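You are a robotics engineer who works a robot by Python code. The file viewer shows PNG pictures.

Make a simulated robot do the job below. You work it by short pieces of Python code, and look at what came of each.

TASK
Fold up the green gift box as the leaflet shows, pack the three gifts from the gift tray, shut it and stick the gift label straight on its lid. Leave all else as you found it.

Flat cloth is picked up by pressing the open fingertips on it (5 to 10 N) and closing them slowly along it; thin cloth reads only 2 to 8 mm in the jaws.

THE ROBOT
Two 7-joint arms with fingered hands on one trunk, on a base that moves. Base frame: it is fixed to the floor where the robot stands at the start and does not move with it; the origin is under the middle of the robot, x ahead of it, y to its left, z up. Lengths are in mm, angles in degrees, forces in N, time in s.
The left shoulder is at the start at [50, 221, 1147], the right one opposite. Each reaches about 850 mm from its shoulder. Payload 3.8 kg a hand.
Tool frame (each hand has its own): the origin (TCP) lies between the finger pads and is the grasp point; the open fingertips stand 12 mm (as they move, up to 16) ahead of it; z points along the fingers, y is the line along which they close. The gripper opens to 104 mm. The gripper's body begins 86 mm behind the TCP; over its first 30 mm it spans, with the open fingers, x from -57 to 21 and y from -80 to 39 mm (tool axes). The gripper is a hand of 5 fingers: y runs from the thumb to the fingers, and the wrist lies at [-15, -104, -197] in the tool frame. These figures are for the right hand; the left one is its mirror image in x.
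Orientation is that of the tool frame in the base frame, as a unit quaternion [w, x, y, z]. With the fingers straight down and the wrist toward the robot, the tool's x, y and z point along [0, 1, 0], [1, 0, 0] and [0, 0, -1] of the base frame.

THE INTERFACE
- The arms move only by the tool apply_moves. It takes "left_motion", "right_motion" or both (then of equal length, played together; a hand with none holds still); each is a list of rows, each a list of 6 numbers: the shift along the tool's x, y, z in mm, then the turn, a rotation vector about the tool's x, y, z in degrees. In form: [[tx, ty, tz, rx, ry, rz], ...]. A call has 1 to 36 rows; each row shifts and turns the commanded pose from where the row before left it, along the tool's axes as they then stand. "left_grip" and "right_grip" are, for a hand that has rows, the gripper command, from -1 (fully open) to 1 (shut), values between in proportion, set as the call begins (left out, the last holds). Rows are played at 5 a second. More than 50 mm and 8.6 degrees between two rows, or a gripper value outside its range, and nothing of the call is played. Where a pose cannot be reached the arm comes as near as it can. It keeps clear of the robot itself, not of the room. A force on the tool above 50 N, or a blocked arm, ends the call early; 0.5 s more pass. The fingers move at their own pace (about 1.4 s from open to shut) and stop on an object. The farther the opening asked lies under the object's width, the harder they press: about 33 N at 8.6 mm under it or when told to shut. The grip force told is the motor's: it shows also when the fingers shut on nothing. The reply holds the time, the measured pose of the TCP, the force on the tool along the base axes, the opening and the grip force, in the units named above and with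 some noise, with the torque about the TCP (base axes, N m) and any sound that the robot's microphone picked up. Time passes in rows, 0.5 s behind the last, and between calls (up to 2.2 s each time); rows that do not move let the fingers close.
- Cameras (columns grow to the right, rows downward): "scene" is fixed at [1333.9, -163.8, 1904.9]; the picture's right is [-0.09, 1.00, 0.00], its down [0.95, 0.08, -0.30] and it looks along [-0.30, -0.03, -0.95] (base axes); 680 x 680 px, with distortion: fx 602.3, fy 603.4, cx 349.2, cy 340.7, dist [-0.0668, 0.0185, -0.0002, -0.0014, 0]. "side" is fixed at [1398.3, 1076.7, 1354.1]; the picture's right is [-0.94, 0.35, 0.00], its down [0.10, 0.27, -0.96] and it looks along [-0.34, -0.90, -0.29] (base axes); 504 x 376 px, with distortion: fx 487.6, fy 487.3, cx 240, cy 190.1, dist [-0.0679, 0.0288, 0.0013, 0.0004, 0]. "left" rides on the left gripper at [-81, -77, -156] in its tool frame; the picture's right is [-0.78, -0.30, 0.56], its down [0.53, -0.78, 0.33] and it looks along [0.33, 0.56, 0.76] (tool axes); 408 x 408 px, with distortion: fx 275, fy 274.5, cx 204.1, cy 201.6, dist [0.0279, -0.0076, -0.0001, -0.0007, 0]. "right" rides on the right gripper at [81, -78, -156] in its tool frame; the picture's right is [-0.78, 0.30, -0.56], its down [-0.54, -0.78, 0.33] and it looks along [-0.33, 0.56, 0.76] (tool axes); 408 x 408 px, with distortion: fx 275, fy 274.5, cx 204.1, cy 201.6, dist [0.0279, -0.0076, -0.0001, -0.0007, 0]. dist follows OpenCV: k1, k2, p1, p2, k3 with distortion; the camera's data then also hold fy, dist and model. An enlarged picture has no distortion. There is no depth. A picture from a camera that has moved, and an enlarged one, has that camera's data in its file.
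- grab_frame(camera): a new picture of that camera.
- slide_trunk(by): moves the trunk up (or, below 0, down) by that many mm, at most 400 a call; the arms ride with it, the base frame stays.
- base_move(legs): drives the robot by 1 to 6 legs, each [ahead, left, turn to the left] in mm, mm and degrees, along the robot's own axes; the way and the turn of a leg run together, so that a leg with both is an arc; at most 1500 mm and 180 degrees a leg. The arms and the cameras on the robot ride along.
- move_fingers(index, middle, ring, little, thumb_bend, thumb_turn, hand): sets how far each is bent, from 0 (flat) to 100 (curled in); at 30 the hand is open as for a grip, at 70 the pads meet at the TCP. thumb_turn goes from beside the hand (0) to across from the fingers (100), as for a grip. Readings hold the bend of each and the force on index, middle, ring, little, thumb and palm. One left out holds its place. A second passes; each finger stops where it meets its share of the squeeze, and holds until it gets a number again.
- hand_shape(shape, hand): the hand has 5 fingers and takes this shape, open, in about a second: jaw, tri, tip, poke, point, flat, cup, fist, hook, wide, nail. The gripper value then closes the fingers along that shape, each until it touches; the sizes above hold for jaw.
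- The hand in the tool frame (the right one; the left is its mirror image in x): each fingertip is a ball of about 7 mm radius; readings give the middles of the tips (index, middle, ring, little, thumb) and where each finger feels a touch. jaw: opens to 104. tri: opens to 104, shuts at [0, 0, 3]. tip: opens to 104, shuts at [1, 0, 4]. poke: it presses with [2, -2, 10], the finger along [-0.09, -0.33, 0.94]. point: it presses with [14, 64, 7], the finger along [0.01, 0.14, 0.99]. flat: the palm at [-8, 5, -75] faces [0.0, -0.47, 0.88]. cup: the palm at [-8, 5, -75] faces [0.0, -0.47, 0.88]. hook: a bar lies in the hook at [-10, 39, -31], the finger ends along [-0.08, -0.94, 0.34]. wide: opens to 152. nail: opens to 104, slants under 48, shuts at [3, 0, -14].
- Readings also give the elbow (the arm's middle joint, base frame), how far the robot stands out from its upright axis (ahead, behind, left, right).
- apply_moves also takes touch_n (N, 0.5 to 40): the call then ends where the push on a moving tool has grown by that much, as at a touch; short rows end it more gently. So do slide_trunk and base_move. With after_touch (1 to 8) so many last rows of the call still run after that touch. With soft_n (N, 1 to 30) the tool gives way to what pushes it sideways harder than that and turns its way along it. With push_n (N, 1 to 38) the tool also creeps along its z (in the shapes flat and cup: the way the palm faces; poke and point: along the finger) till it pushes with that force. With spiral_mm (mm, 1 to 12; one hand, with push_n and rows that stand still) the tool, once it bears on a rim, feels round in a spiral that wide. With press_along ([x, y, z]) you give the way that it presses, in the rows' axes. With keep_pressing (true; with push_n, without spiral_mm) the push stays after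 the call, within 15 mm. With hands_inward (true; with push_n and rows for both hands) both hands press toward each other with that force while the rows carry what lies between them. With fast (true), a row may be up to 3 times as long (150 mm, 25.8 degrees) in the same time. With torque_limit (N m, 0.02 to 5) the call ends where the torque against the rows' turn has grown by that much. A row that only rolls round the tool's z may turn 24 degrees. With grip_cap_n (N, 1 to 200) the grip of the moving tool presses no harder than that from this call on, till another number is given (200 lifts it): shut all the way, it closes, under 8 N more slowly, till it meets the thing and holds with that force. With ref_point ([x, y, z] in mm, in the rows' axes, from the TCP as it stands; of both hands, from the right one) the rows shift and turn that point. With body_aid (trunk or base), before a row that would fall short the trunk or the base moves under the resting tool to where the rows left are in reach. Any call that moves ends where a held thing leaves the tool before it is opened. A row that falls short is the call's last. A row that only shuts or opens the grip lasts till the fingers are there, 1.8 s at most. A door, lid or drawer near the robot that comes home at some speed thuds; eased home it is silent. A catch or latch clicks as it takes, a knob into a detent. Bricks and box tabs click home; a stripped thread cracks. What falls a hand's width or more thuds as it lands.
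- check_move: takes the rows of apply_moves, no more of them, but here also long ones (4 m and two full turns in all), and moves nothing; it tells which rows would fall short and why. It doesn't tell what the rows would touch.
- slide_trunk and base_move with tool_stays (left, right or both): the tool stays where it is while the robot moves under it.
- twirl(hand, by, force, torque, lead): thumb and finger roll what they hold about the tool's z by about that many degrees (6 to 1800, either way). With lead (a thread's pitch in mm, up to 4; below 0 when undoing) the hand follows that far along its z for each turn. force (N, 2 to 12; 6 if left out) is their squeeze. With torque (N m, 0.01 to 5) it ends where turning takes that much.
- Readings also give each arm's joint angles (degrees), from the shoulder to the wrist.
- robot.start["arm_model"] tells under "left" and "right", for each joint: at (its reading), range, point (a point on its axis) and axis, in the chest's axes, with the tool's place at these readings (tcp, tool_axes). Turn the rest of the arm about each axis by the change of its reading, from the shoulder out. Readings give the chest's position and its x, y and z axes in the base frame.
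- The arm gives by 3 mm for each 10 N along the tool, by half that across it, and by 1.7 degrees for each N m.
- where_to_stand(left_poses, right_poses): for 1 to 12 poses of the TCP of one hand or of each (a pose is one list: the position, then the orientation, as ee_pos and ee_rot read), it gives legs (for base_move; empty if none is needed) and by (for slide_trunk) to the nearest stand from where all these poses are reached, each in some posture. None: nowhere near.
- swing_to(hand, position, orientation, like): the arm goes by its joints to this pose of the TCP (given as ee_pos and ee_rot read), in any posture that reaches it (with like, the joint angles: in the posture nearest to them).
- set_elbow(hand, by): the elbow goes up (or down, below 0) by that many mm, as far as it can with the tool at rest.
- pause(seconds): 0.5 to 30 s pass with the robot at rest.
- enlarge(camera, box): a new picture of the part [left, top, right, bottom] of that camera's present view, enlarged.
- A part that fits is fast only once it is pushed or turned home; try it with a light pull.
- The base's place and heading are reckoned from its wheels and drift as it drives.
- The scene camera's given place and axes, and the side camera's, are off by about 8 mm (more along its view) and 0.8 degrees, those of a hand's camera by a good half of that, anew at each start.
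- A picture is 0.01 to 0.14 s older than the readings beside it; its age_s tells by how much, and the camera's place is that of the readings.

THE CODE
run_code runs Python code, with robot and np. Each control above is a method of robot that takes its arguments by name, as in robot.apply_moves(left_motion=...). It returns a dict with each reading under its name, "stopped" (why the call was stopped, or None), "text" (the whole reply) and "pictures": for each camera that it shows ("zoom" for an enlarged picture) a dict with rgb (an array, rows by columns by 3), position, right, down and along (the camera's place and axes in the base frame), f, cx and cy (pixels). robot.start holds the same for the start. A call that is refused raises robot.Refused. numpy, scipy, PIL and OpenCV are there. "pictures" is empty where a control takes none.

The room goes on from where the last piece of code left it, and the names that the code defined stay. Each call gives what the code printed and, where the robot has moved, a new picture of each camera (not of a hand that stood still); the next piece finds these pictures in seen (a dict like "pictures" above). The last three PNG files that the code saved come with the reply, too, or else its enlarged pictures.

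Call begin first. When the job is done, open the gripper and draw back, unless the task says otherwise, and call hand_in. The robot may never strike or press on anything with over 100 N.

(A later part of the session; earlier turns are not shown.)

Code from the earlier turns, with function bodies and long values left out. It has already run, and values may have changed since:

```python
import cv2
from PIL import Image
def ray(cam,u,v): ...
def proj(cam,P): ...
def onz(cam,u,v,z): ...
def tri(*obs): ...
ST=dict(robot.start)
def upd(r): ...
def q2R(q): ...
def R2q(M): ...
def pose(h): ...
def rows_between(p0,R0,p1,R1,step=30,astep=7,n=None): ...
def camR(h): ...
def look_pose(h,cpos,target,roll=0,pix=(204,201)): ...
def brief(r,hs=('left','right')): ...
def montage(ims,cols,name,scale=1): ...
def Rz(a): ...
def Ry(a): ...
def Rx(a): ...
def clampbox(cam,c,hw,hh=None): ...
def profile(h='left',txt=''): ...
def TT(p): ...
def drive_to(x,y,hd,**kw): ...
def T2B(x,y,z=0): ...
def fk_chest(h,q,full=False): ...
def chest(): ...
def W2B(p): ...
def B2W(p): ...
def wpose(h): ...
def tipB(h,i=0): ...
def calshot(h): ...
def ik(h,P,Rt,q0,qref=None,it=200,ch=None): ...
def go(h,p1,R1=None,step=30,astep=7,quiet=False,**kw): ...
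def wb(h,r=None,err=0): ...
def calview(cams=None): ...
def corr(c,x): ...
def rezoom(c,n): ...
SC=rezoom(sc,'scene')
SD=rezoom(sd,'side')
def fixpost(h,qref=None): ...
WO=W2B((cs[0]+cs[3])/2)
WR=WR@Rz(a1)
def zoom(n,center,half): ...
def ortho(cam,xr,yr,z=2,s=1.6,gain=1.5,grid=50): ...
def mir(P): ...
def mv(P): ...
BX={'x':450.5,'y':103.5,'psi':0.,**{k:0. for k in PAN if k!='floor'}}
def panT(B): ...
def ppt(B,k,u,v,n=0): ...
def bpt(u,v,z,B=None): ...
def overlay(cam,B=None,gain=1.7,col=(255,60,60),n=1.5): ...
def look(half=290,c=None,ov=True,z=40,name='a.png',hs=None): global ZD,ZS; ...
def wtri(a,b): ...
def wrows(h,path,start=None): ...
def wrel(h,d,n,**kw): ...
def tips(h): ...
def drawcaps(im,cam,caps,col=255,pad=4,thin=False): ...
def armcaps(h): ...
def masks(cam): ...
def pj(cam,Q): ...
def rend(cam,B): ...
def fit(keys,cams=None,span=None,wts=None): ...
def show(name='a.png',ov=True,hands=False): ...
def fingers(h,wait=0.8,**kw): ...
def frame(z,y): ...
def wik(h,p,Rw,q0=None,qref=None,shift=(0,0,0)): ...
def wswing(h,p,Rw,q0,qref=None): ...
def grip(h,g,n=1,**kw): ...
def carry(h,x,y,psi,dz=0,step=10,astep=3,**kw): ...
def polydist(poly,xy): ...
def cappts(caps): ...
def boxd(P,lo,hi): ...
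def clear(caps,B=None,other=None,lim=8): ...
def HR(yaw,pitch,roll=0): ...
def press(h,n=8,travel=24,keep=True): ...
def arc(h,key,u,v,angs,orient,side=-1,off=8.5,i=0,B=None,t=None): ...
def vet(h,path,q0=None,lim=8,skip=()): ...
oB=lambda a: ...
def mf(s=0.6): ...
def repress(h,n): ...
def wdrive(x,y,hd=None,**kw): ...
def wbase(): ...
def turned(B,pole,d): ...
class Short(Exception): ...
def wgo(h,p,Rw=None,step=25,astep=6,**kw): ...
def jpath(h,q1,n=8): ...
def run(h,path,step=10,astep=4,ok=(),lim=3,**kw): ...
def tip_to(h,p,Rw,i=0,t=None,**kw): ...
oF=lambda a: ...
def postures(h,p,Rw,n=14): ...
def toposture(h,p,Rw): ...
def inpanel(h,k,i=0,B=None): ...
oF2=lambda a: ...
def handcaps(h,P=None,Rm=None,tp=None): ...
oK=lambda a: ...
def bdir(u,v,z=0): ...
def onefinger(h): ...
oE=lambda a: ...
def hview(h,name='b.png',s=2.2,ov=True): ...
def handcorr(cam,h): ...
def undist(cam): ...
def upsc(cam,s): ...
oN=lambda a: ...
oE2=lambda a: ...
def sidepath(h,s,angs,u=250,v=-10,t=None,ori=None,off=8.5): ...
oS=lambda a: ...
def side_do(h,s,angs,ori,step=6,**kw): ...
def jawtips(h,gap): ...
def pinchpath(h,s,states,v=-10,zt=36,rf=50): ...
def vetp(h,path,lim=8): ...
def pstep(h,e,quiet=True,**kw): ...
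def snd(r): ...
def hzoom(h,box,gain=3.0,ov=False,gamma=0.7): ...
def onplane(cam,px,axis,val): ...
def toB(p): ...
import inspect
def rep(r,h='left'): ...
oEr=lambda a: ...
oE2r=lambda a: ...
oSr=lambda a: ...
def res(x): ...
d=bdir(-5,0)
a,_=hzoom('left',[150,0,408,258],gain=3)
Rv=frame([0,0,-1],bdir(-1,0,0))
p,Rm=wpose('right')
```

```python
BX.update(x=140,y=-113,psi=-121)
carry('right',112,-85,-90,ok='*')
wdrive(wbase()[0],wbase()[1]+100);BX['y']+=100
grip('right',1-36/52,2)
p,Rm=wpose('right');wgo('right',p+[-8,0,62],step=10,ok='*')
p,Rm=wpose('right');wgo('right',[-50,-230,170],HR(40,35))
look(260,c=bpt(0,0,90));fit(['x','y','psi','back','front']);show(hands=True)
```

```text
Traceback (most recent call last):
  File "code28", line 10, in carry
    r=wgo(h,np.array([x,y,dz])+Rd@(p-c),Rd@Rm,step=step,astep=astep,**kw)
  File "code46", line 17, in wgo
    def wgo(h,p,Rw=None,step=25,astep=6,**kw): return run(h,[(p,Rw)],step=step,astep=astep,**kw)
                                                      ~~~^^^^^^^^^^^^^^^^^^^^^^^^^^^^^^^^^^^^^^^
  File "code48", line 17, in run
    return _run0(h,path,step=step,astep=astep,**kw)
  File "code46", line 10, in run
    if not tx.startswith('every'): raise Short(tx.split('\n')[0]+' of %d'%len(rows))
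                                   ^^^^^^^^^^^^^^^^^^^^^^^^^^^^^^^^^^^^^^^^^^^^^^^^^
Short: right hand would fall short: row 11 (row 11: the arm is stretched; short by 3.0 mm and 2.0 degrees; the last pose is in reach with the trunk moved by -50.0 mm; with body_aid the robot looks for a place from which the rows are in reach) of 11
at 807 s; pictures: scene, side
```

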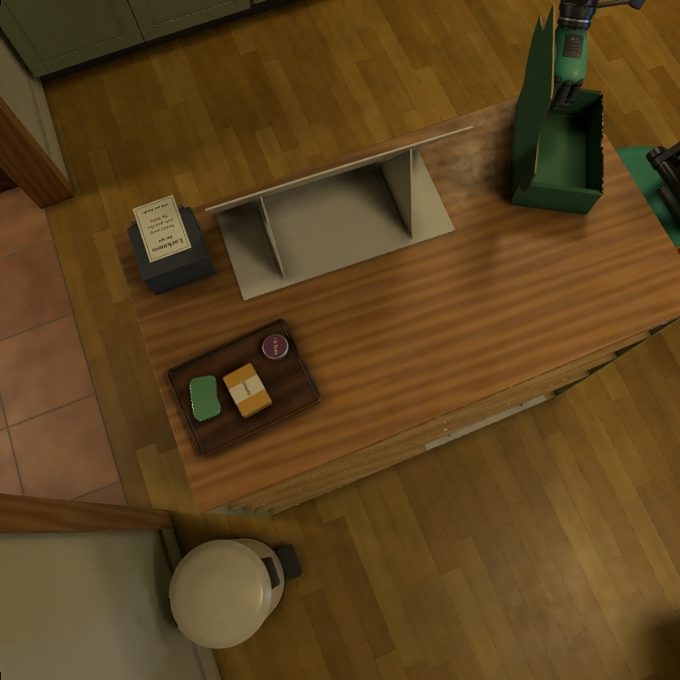

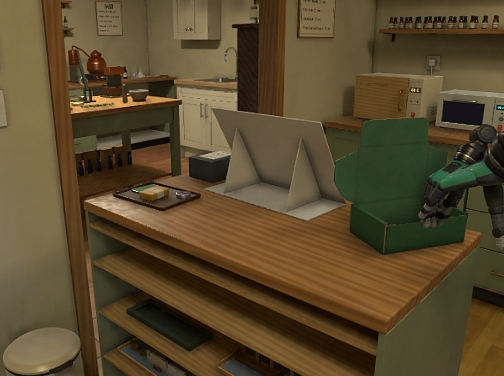

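```python
wdrive(wbase()[0]+70,wbase()[1]+60,tool_stays='right')
carry('right',115,0,-90,ok='*')
grip('right',1-36/52,2)
p,Rm=wpose('right');wgo('right',p+[-8,0,62],step=10,ok='*')
p,Rm=wpose('right');wgo('right',[-30,-230,190],HR(40,35))
wdrive(-546,0,0)
look(260,c=bpt(0,0,90));fit(['x','y','psi','back','front']);show(hands=True)
```

```text
[[71.09454732783963, 58.69893815265762, 0.0]] None [392.9, 758.5, -61.1] [617.0, 390.0, 570.0, 475.0]
base W [-473.4  -40.6    0.9]
right W [ 115. -116.   46.] F [-0.5  0.1  1.5] ff [8.6, 3.0, 1.3, 0.0, 12.6, 0.0] q [68, 19, -40, 60, 80, -90, -64]  
right W [ 113.8 -115.5   46.8] F [-0.8  0.4  0.2] ff [0.1, 0.0, 0.0, 0.1, 0.0, 0.0] q [68, 19, -40, 61, 79, -90, -63]  
   open 36.1 force 0.1
right W [ 105.  -116.6  109.6] F [-0.2 -0.4 -0.2] ff [0.0, 0.0, 0.0, 0.0, 0.1, 0.1] q [72, 19, -38, 65, 81, -96, -57]  
right W [ -27.5 -230.3  188.2] F [-0.6 -0.3  0.1] ff [0.0, 0.1, 0.0, 0.0, 0.0, 0.1] q [50, 54, -18, 124, 76, -92, 9]  
[[-71.93545199469371, 41.793769745095084, 0.0], [0.0, 0.0, -0.8566423916189194]] None [397.6, 843.2, -61.7] [541.0, 361.0, 570.0, 533.0]
base W [-545.9    3.3    0.3]
{'x': 127.0, 'y': -5.0, 'psi': -95.0, 'back': 88.0, 'front': 87.5}
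at 822 s; pictures: scene, right, left, side, a.png
```

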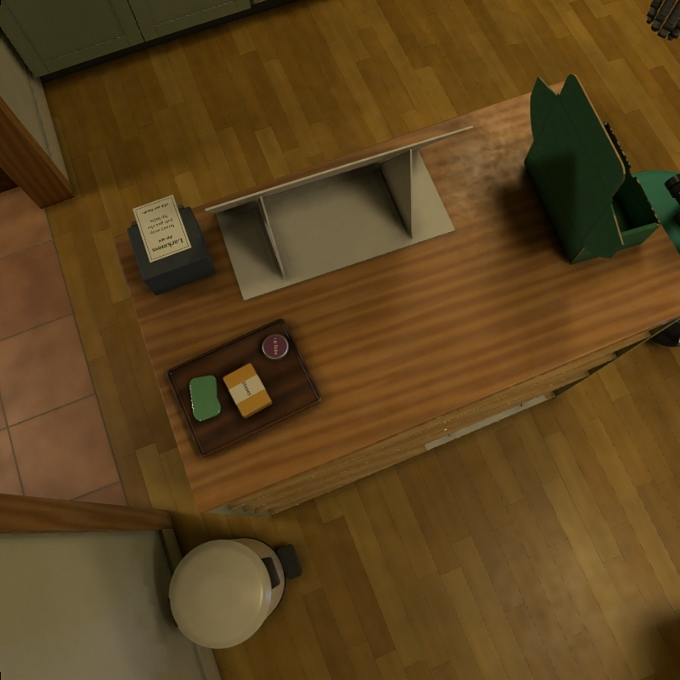

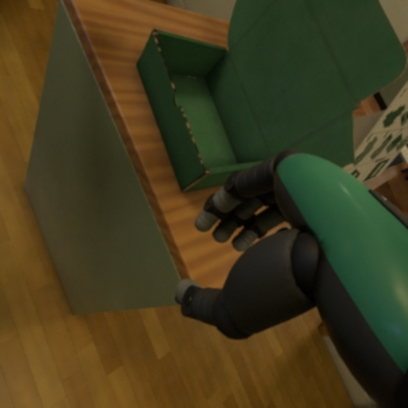

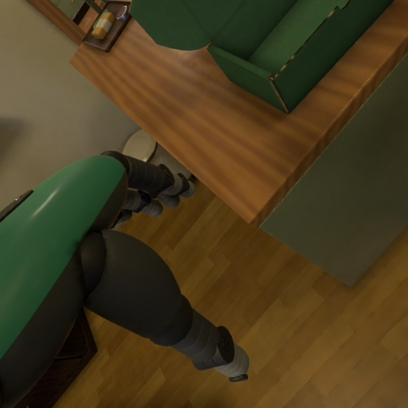

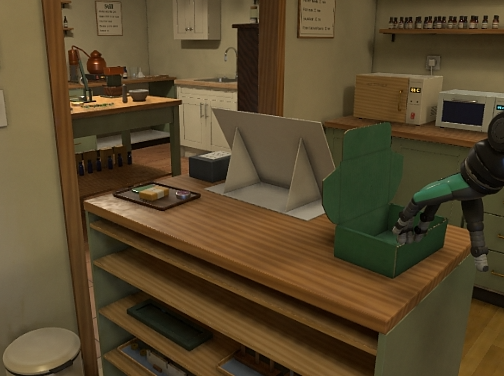

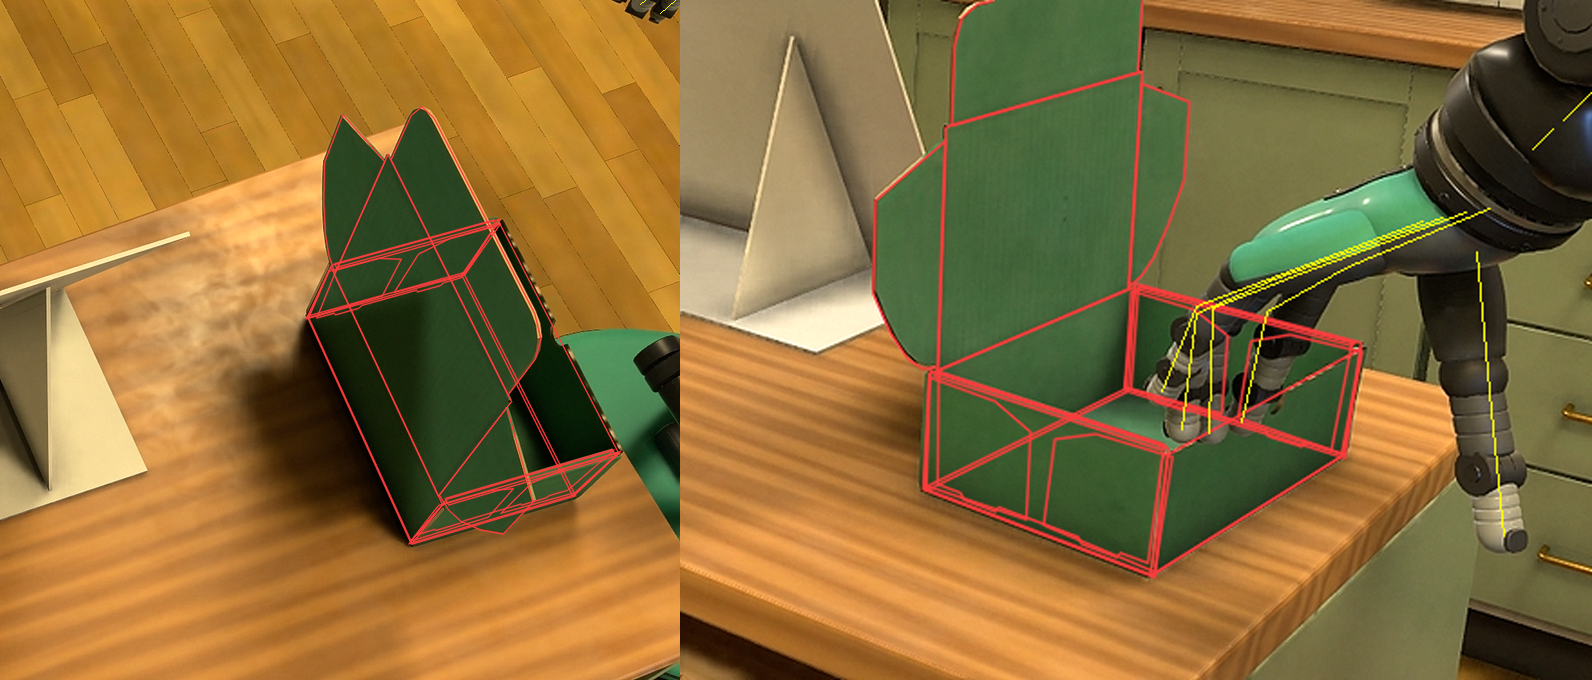

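```python
ZT=zoom('scene',[850,95,10],150);ZT2=zoom('side',[850,95,10],130)
a=np.clip(ZT['rgb']*1.8,0,255).astype(np.uint8);b=cv2.resize(np.clip(ZT2['rgb']*1.6,0,255).astype(np.uint8),(912,680),interpolation=cv2.INTER_CUBIC)
Image.fromarray(np.hstack([a,b])).save('a.png')
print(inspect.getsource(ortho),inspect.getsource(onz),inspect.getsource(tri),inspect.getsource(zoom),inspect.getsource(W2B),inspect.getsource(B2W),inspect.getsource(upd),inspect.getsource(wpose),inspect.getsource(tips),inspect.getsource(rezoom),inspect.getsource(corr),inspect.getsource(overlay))
print(B2W(SC['position']),B2W(SD['position']),WO,WR)
```

```text
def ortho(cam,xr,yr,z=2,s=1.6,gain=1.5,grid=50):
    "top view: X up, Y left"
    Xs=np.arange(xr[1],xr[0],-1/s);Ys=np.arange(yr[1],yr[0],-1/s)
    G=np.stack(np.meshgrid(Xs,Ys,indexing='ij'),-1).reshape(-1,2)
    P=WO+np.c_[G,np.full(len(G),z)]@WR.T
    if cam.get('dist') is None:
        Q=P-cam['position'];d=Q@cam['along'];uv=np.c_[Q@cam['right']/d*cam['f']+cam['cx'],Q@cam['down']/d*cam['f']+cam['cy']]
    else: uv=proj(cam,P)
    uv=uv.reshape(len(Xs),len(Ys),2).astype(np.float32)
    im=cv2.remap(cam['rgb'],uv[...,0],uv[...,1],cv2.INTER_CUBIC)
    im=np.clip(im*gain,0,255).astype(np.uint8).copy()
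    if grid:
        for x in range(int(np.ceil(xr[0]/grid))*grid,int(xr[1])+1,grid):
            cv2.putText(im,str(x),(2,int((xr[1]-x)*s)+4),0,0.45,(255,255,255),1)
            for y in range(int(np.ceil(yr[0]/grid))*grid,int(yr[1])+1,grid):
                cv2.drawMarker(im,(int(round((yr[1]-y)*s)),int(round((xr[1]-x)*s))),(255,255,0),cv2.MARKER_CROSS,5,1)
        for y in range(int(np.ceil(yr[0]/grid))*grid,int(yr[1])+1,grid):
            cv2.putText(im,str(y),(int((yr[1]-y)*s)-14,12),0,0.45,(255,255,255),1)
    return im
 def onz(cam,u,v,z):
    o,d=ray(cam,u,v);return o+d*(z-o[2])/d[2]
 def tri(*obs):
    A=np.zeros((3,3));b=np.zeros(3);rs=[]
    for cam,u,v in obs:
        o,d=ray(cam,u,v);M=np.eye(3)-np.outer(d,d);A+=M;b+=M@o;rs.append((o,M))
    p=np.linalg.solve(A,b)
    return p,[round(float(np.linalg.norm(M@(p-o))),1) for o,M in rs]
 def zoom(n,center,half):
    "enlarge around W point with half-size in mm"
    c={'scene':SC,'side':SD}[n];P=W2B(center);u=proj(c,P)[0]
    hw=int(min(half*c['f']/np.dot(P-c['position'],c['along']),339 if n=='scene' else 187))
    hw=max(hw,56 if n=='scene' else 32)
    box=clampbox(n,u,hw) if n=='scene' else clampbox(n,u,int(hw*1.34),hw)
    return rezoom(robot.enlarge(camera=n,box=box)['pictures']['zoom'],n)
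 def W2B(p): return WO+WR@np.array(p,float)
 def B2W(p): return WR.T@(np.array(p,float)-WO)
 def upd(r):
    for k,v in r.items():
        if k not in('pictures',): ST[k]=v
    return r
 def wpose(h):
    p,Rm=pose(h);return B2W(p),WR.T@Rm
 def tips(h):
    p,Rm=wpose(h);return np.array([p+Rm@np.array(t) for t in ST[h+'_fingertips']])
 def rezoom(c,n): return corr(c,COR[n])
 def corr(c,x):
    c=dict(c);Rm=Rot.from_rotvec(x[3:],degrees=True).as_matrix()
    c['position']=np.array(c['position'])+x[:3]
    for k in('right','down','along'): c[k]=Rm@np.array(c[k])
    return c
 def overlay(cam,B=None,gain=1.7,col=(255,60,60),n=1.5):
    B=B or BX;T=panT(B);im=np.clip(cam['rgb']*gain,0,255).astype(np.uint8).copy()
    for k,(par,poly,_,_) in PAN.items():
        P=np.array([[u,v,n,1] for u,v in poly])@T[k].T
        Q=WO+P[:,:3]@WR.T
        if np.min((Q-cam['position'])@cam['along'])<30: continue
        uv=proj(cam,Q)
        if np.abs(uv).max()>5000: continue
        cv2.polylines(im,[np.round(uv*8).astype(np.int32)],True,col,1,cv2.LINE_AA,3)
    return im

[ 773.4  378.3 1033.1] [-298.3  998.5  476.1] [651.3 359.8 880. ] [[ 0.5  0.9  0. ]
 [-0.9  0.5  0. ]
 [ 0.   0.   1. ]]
at 822 s; pictures: a.png
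```

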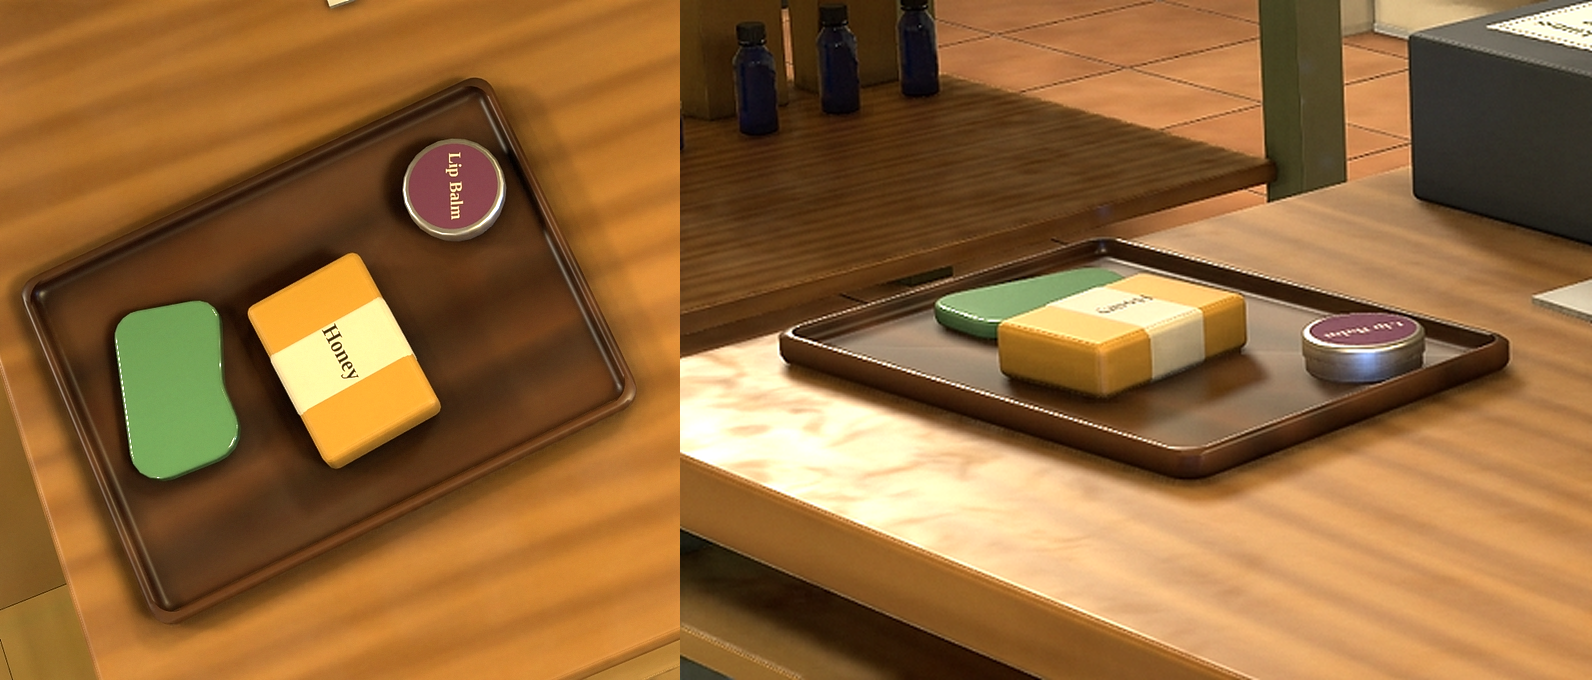

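```python
k=ZT2['rgb'].shape[1]/912
def T2(a,b): 
    p,e=tri((ZT,*a),(ZT2,(b[0]-680)*k,b[1]*k));return B2W(p),e
for nm,a,b in (('soap c',(437,406),(1104,347)),('soap c2',(335,464),(1001,321)),('soap c3',(354,254),(1245,293)),('tin',(454,187),(1364,329)),('stone',(160,474),(938,298)),('rim',(630,402),(1192,450)),('rim2',(168,616),(783,335)),('rim3',(476,82),(1506,338))): print(nm,T2(a,b))
print('soap bottom',B2W(onz(ZT2,(1104-680)*k,399*k,884)),'tin bottom front',B2W(onz(ZT2,(1364-680)*k,383*k,884)))
Image.fromarray(np.hstack([ortho(ZT,(720,980),(0,200),z=z,s=2.6,gain=1.8,grid=20) for z in (14,25)])).save('a.png')
```

```text
soap c (array([820.2, 140.4,  25.5]), [2.1, 2.1])
soap c2 (array([869.6, 148.2,  27. ]), [1.7, 1.7])
soap c3 (array([831.2,  63.4,  26.1]), [1.2, 1.2])
tin (array([779.9,  49.4,  19.4]), [0.9, 0.9])
stone (array([943.1, 121.8,  14.7]), [0.5, 0.5])
rim (array([741.3, 166.9,  11.3]), [2.9, 2.9])
rim2 (array([959.9, 180.5,  10.4]), [0.2, 0.2])
rim3 (array([753.1,   2.8,  10.3]), [1.2, 1.2])
soap bottom [824.6 135.7   4. ] tin bottom front [767.4  60.2   4. ]
at 822 s; pictures: a.png
```

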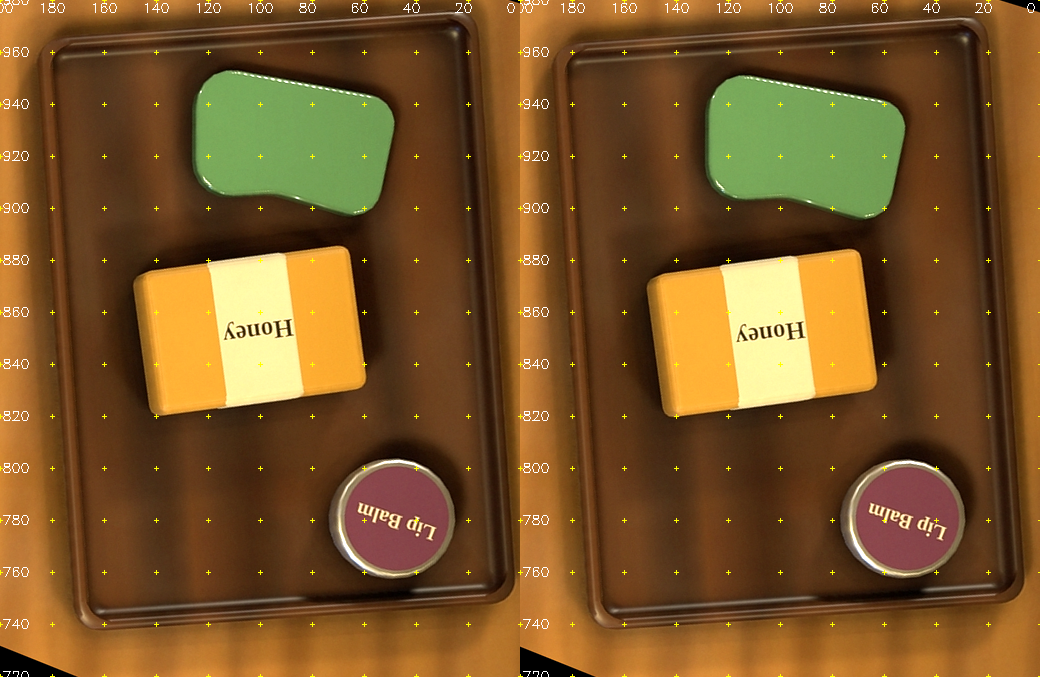

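```python
sc=rezoom(robot.grab_frame(camera='scene')['pictures']['scene'],'scene')
Image.fromarray(ortho(sc,(-600,1700),(-1700,1200),z=-880,s=0.42,gain=1.8,grid=200)).save('a.png')
ZA=zoom('scene',[760,-160,80],300);ZB=zoom('side',[760,-160,100],300)
a=np.clip(ZA['rgb']*1.8,0,255).astype(np.uint8);b=cv2.resize(np.clip(ZB['rgb']*1.6,0,255).astype(np.uint8),(912,680),interpolation=cv2.INTER_CUBIC)
Image.fromarray(np.hstack([a,b])).save('b.png')
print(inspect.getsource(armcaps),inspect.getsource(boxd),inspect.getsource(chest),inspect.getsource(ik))
```

```text
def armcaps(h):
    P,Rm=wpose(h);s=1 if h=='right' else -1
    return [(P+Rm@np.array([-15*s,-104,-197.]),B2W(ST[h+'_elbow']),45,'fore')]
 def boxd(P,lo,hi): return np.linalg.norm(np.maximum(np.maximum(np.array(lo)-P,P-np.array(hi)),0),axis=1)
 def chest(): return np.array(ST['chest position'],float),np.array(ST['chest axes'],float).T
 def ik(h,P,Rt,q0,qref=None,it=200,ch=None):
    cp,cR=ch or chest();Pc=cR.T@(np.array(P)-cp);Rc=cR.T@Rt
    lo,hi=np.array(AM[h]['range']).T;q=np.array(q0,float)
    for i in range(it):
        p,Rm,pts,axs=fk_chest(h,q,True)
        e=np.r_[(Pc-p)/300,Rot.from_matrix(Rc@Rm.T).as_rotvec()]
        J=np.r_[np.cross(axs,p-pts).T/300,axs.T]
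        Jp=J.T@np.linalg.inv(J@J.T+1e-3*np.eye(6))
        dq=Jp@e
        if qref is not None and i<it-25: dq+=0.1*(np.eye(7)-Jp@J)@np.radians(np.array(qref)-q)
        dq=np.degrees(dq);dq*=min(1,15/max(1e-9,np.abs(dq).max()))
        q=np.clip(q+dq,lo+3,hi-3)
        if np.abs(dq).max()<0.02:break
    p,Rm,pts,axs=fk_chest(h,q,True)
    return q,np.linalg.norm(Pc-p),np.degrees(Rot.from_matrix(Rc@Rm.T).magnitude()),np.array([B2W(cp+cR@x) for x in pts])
at 822 s; pictures: a.png, b.png
```

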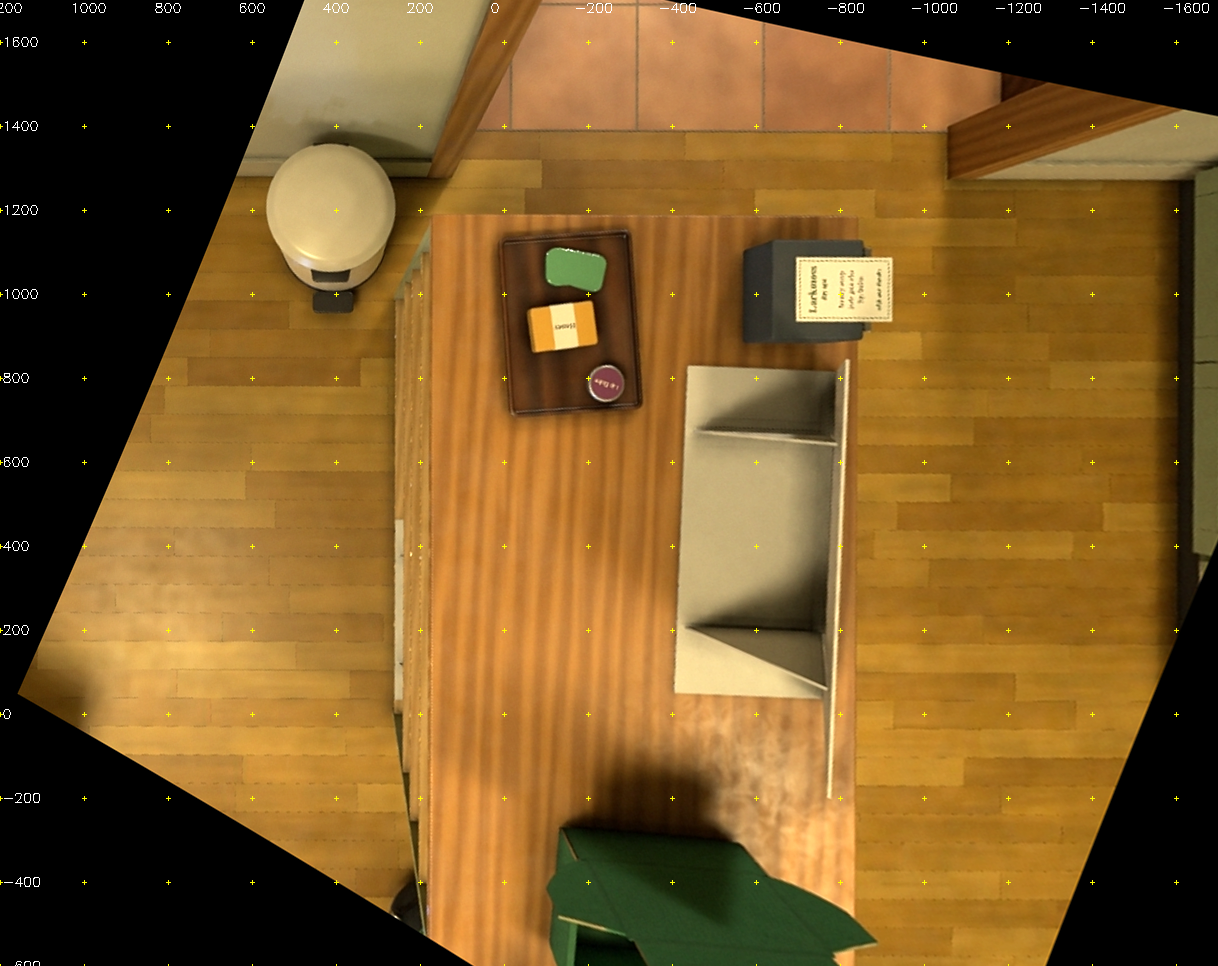

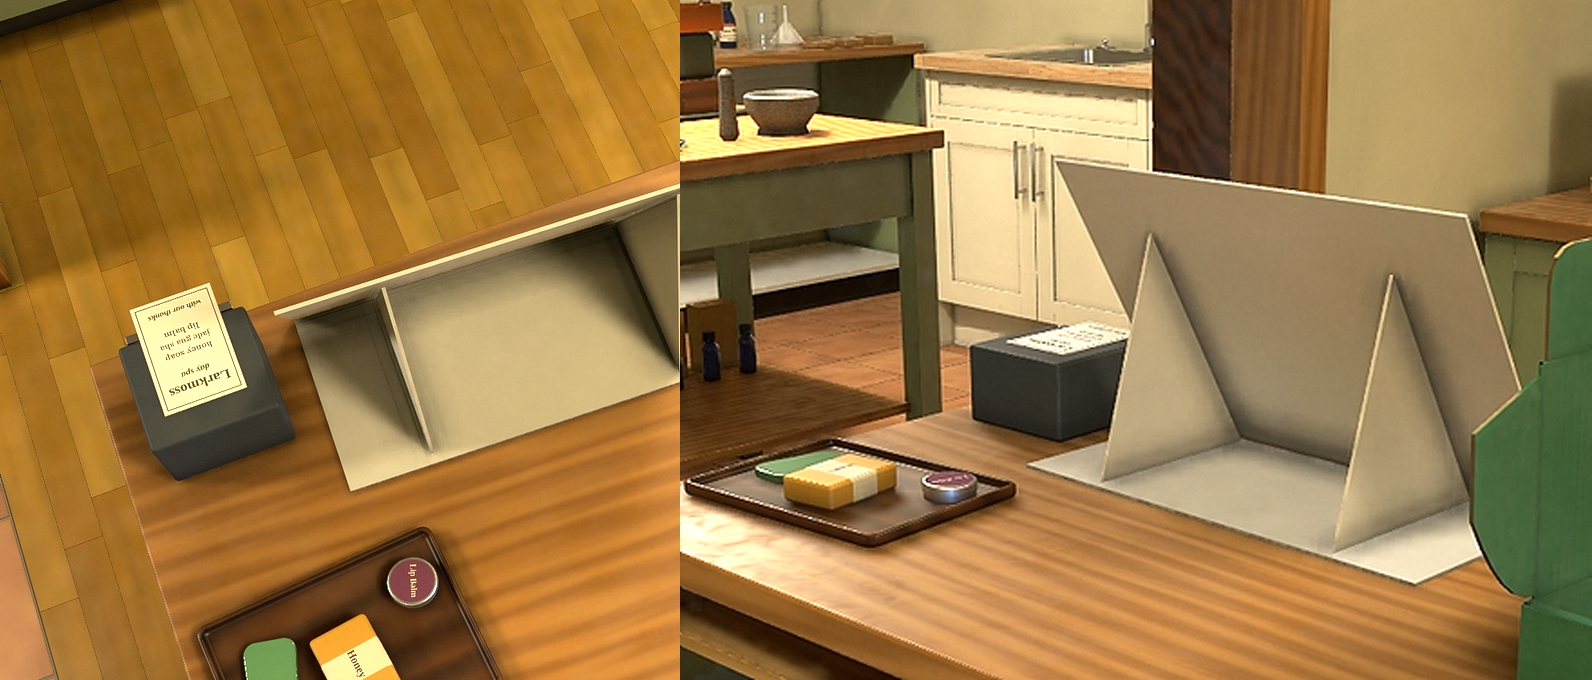

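```python
upd(robot.hand_shape(shape='jaw',hand='left'))
for roll in (-60,-30,0,30,60,90):
    p,Rw=look_pose('left',np.array([-200,420,380.]),[-60,1100,-450],roll=roll,pix=(270,130))
    o=postures('left',p,Rw,n=5)
    print(roll,p,Rw[:,2],o[0][:2] if o else None)
```

```text
-60 [-141.4  460.1  201.7] [ 0.7  0.4 -0.5] (np.float64(5.9), array([  42.,  -11.,   23.,  132.,  -60., -112.,  104.]))
-30 [-186.9  458.   192.4] [ 0.6  0.2 -0.8] (np.float64(5.9), array([  45.,  -13.,   29.,  139.,  -63., -112.,   63.]))
0 [-230.1  474.3  198.4] [ 0.4  0.  -0.9] (np.float64(6.1), array([  54.,  -11.,   37.,  139.,  -65., -112.,   20.]))
30 [-259.3  504.6  218.3] [ 0.1 -0.  -1. ] (np.float64(6.1), array([  64.,   -4.,   42.,  133.,  -68., -112.,  -17.]))
60 [-266.8  540.8  246.7] [-0.3  0.1 -1. ] (np.float64(6.8), array([  70.,  117.,  -42.,  123.,   76., -102.,   59.]))
90 [-250.5  573.1  275.9] [-0.5  0.3 -0.8] (np.float64(5.2), array([  63.,  107.,  -31.,  112.,   69., -109.,   24.]))
at 823 s; pictures: scene, left, side
```

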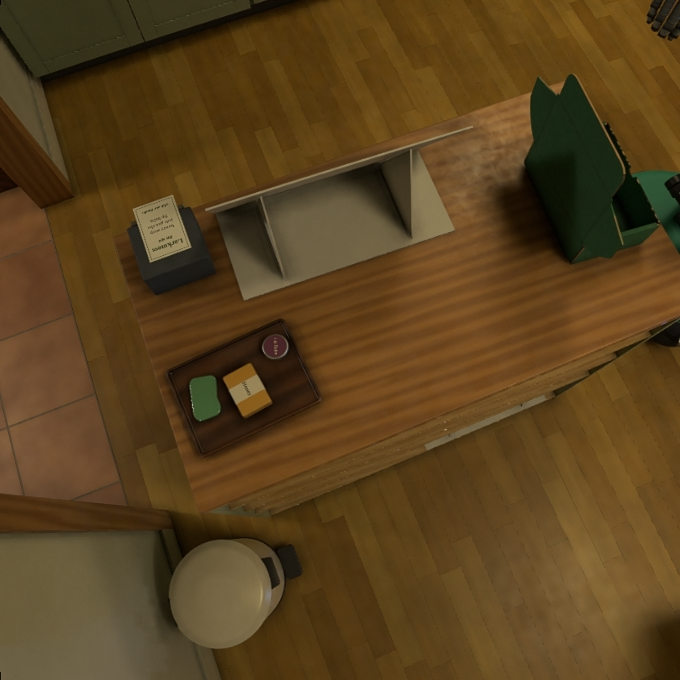

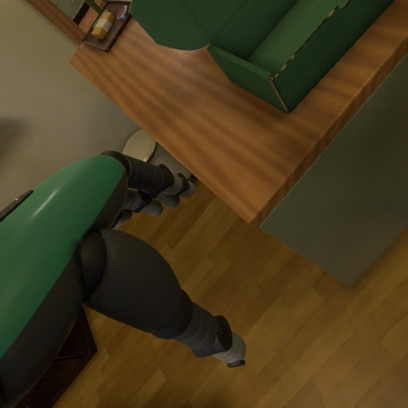

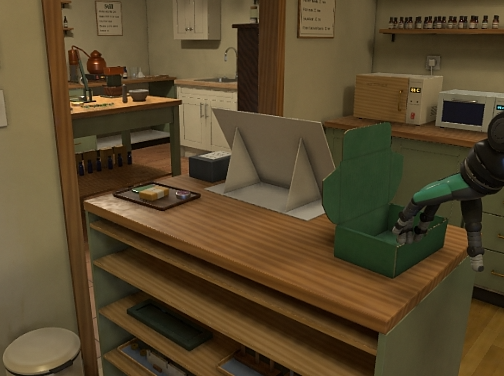

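```python
def rb(p):
    x,y,hd=wbase();return np.array([x,y,0])+Rz(hd)@np.array(p,float)
def rbR(R): return Rz(wbase()[2])@R
def travel(h,z=230,x=500,pitch=25):
    s=1 if h=='left' else -1
    wgo(h,rb([x,170*s,z]),rbR(HR(-8*s,pitch)),ok='*')
travel('left');travel('right')
wdrive(-600,60,45)
print(ST['stands out'],B2W(ST['left_elbow']),B2W(ST['right_elbow']))
a=hview('left','b.png',2,ov=False);b=hview('right','c.png',2,ov=False)
Image.fromarray(np.hstack([ortho(c,(-900,600),(100,1700),z=-880,s=0.45,gain=2,grid=200) for c in(a,b)])).save('a.png')
```

```text
left W [-44.1 174.8 228.1] F [ 0.1  0.3 -0.7] ff [0.1, 0.1, 0.0, 0.1, 0.1, 0.0] q [63, 47, -30, 124, 51, -98, 40]  
right W [ -44.7 -163.3  228.2] F [0.1 0.  0.2] ff [0.0, 0.0, 0.0, 0.0, 0.0, 0.1] q [63, 44, -30, 124, 49, -99, 40]  
[[-53.7990585186468, 56.89790007557082, 0.0], [0.0, 0.0, 44.743357608381075]] None [418.6, 919.5, -18.0] [576.0, 343.0, 502.0, 494.0]
base W [-603.4   57.7   44. ]
[576.0, 343.0, 502.0, 494.0] [-731.5  523.1  194.8] [-137.4  -74.   190.1]
at 830 s; pictures: scene, right, left, side, b.png, c.png, a.png
```

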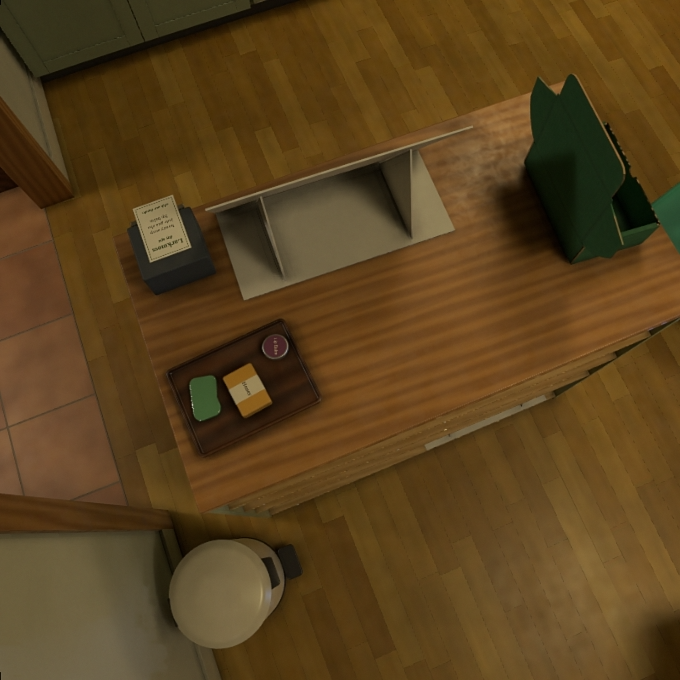

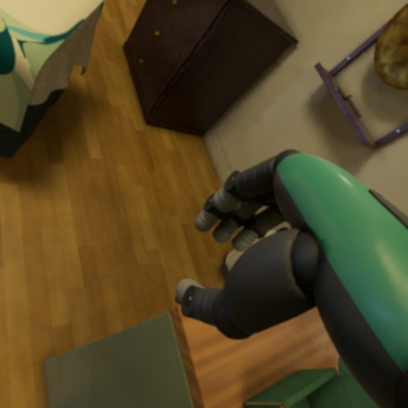

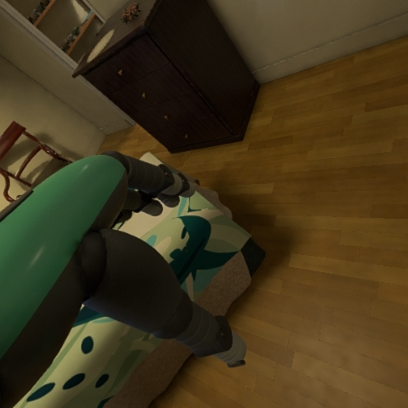

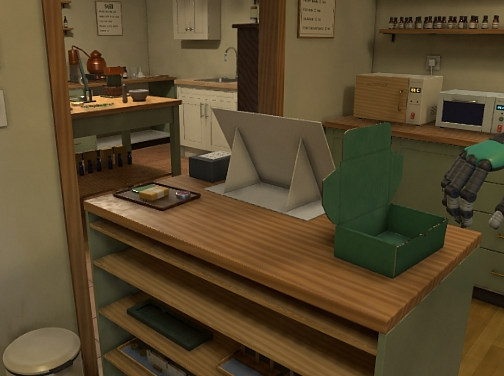

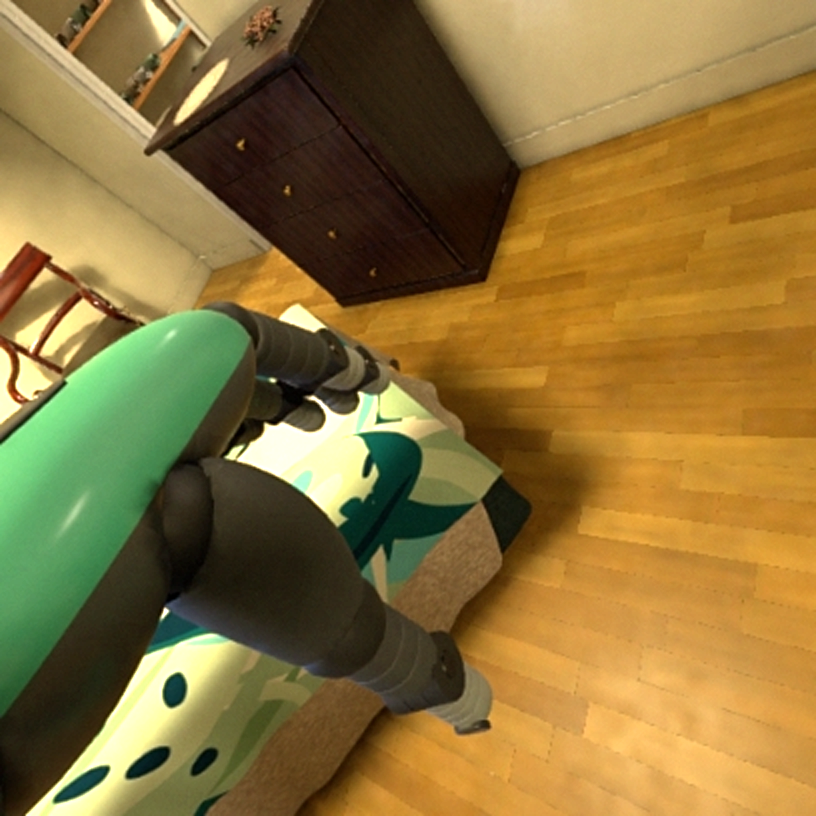

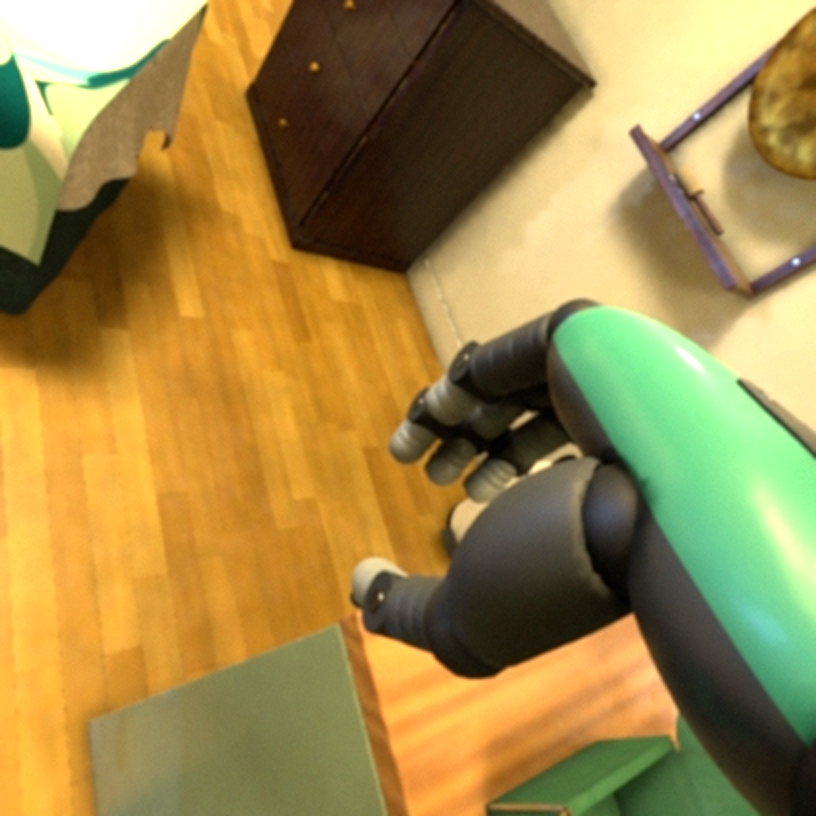

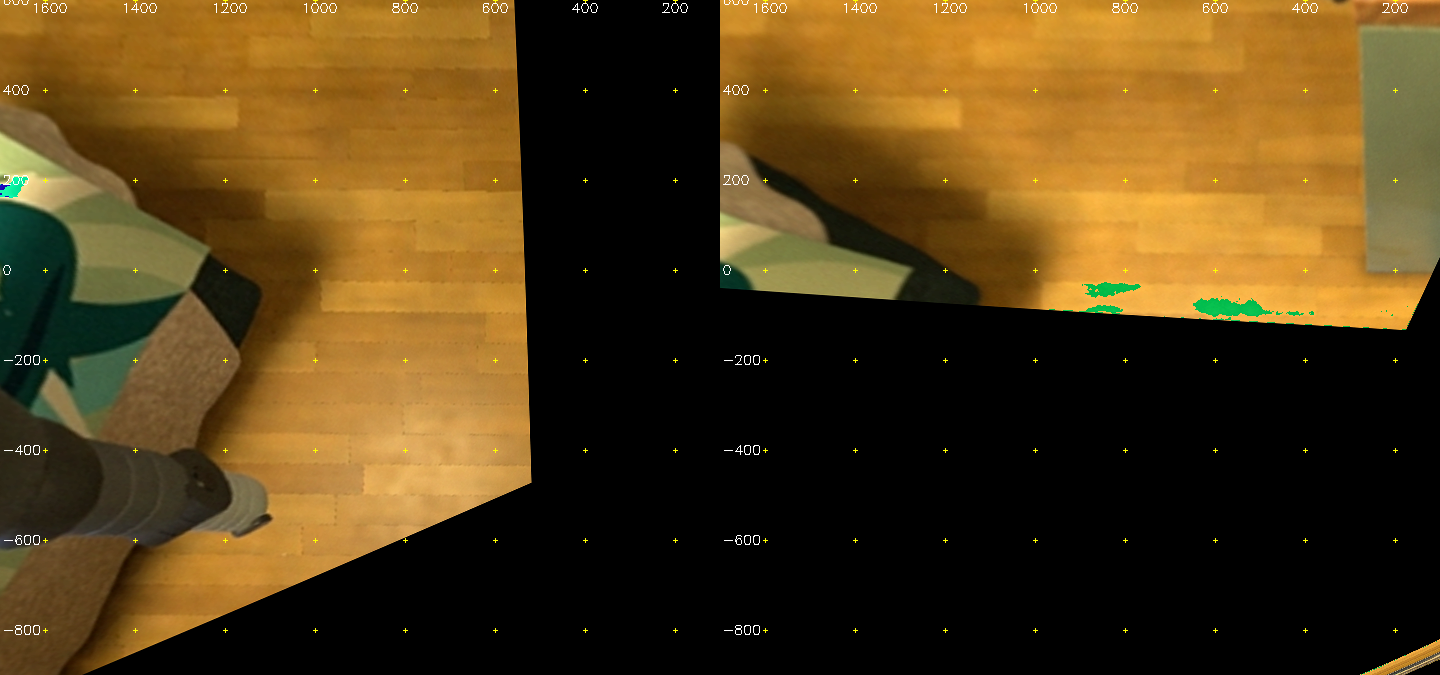

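```python
print(robot.start['stands out'])
pb,e=tri((a,531,511),(b,15,312));print('bed corner',B2W(pb),e)
pb,e=tri((a,500,474),(b,38,264));print('cover corner',B2W(pb),e)
print(B2W(a['position']),B2W(b['position']))
p,Rm=wpose('left');wgo('left',rb([430,330,120]),rbR(HR(-50,50)),ok='*')
a2=hview('left','b.png',2,ov=False)
Image.fromarray(ortho(a2,(-1100,200),(-400,1300),z=-880,s=0.5,gain=1.8,grid=100)).save('a.png');print(B2W(a2['position']),wbase())
```

```text
[573.0, 316.0, 435.0, 611.0]
bed corner [ -57.7 1106.9 -852.1] [4.4, 4.4]
cover corner [ -45.6 1075.9 -636.6] [0.7, 0.7]
[-398.3  399.9  367.3] [-253.2  254.8  370.5]
left W [-522.4  594.   120.2] F [-0.6 -0.6  0.2] ff [0.0, 0.0, 0.0, 0.1, 0.0, 0.0] q [40, 69, -16, 110, 88, -93, -21]  
[-568.9  511.9  288. ] [-603.5   57.8   44. ]
at 832 s; pictures: scene, left, side, b.png, a.png
```

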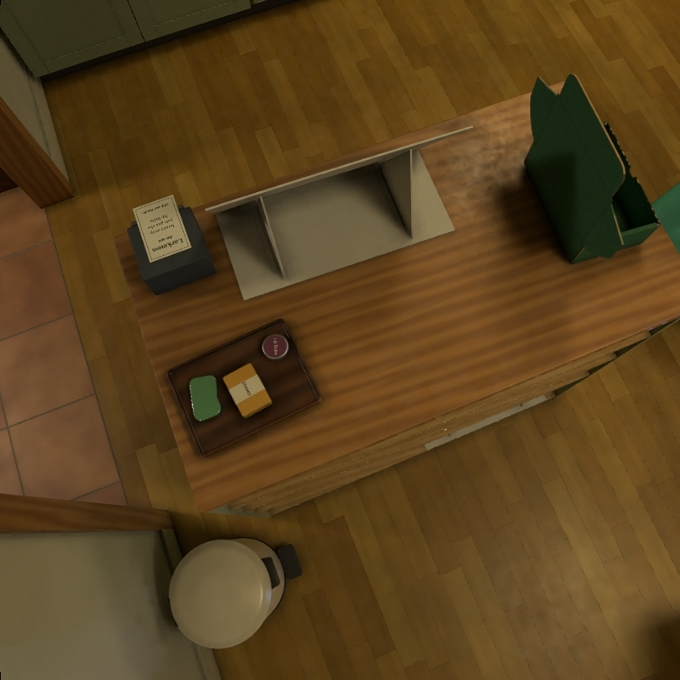

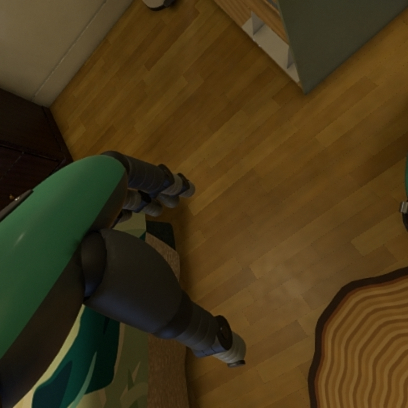

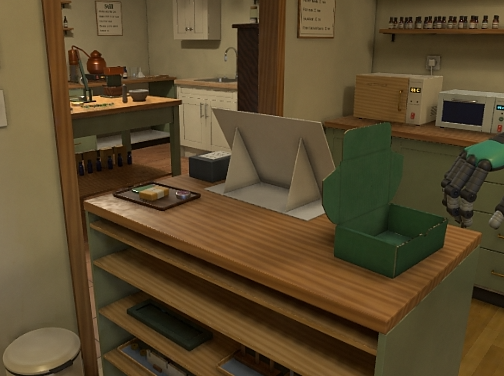

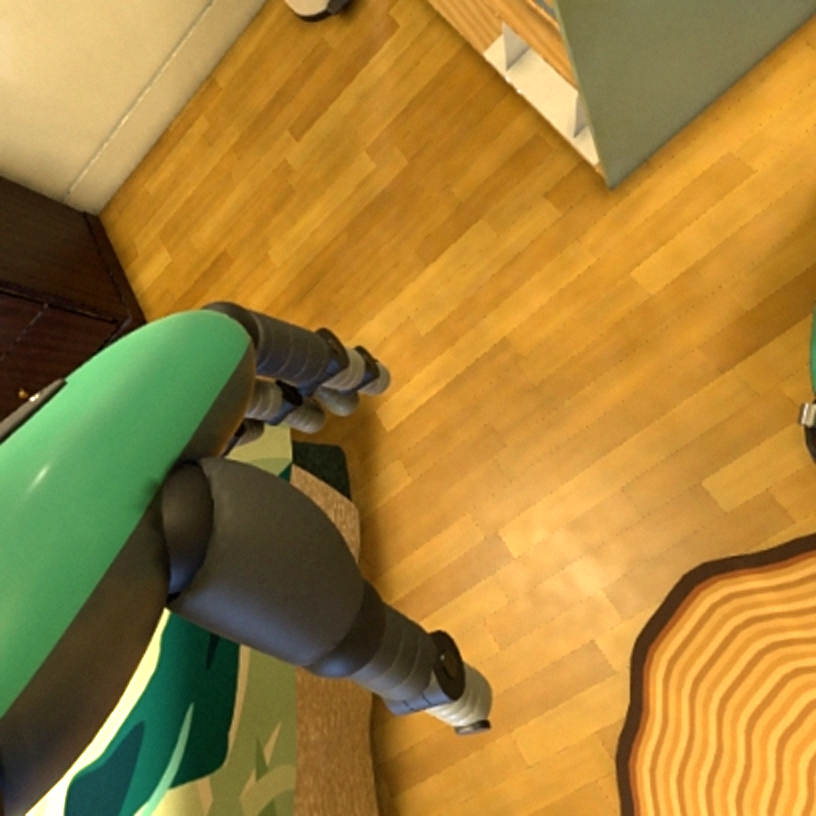

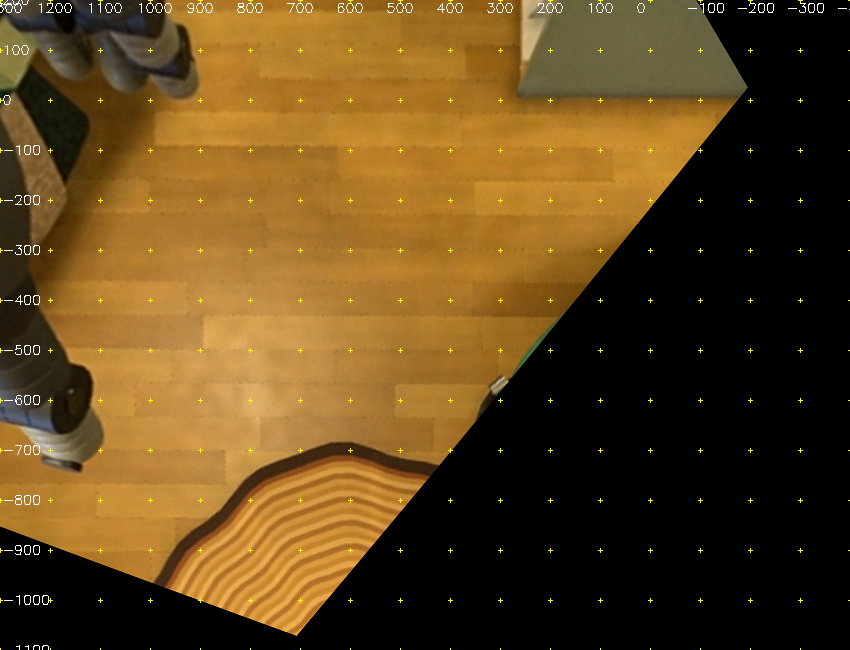

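```python
travel('left')
wdrive(-430,560);wdrive(-200,668)
a=hview('left','b.png',2,ov=False);b=hview('right','c.png',2,ov=False)
sc=rezoom(robot.grab_frame(camera='scene')['pictures']['scene'],'scene')
im=np.clip(sc['rgb']*1.7,0,255).astype(np.uint8).copy()
for h in('left','right'): drawcaps(im,sc,handcaps(h),(255,255,0),thin=True)
Image.fromarray(im).save('a.png')
```

```text
left W [-362.9  526.2  230.2] F [-0.3 -0.3  0.6] ff [0.0, 0.0, 0.0, 0.1, 0.0, 0.0] q [64, 47, -31, 125, 51, -98, 41]  
[[473.45462323809966, 241.18244925665363, 0.0]] None [944.8, 1000.8, -18.0] [573.0, 389.0, 502.0, 493.0]
base W [-427.8  560.4   44. ]
[[238.66506994537914, -80.643918700631, 0.0]] None [1143.2, 855.0, -17.8] [571.0, 326.0, 502.0, 493.0]
base W [-205.8  667.    44.2]
at 842 s; pictures: scene, right, left, side, b.png, c.png, a.png
```

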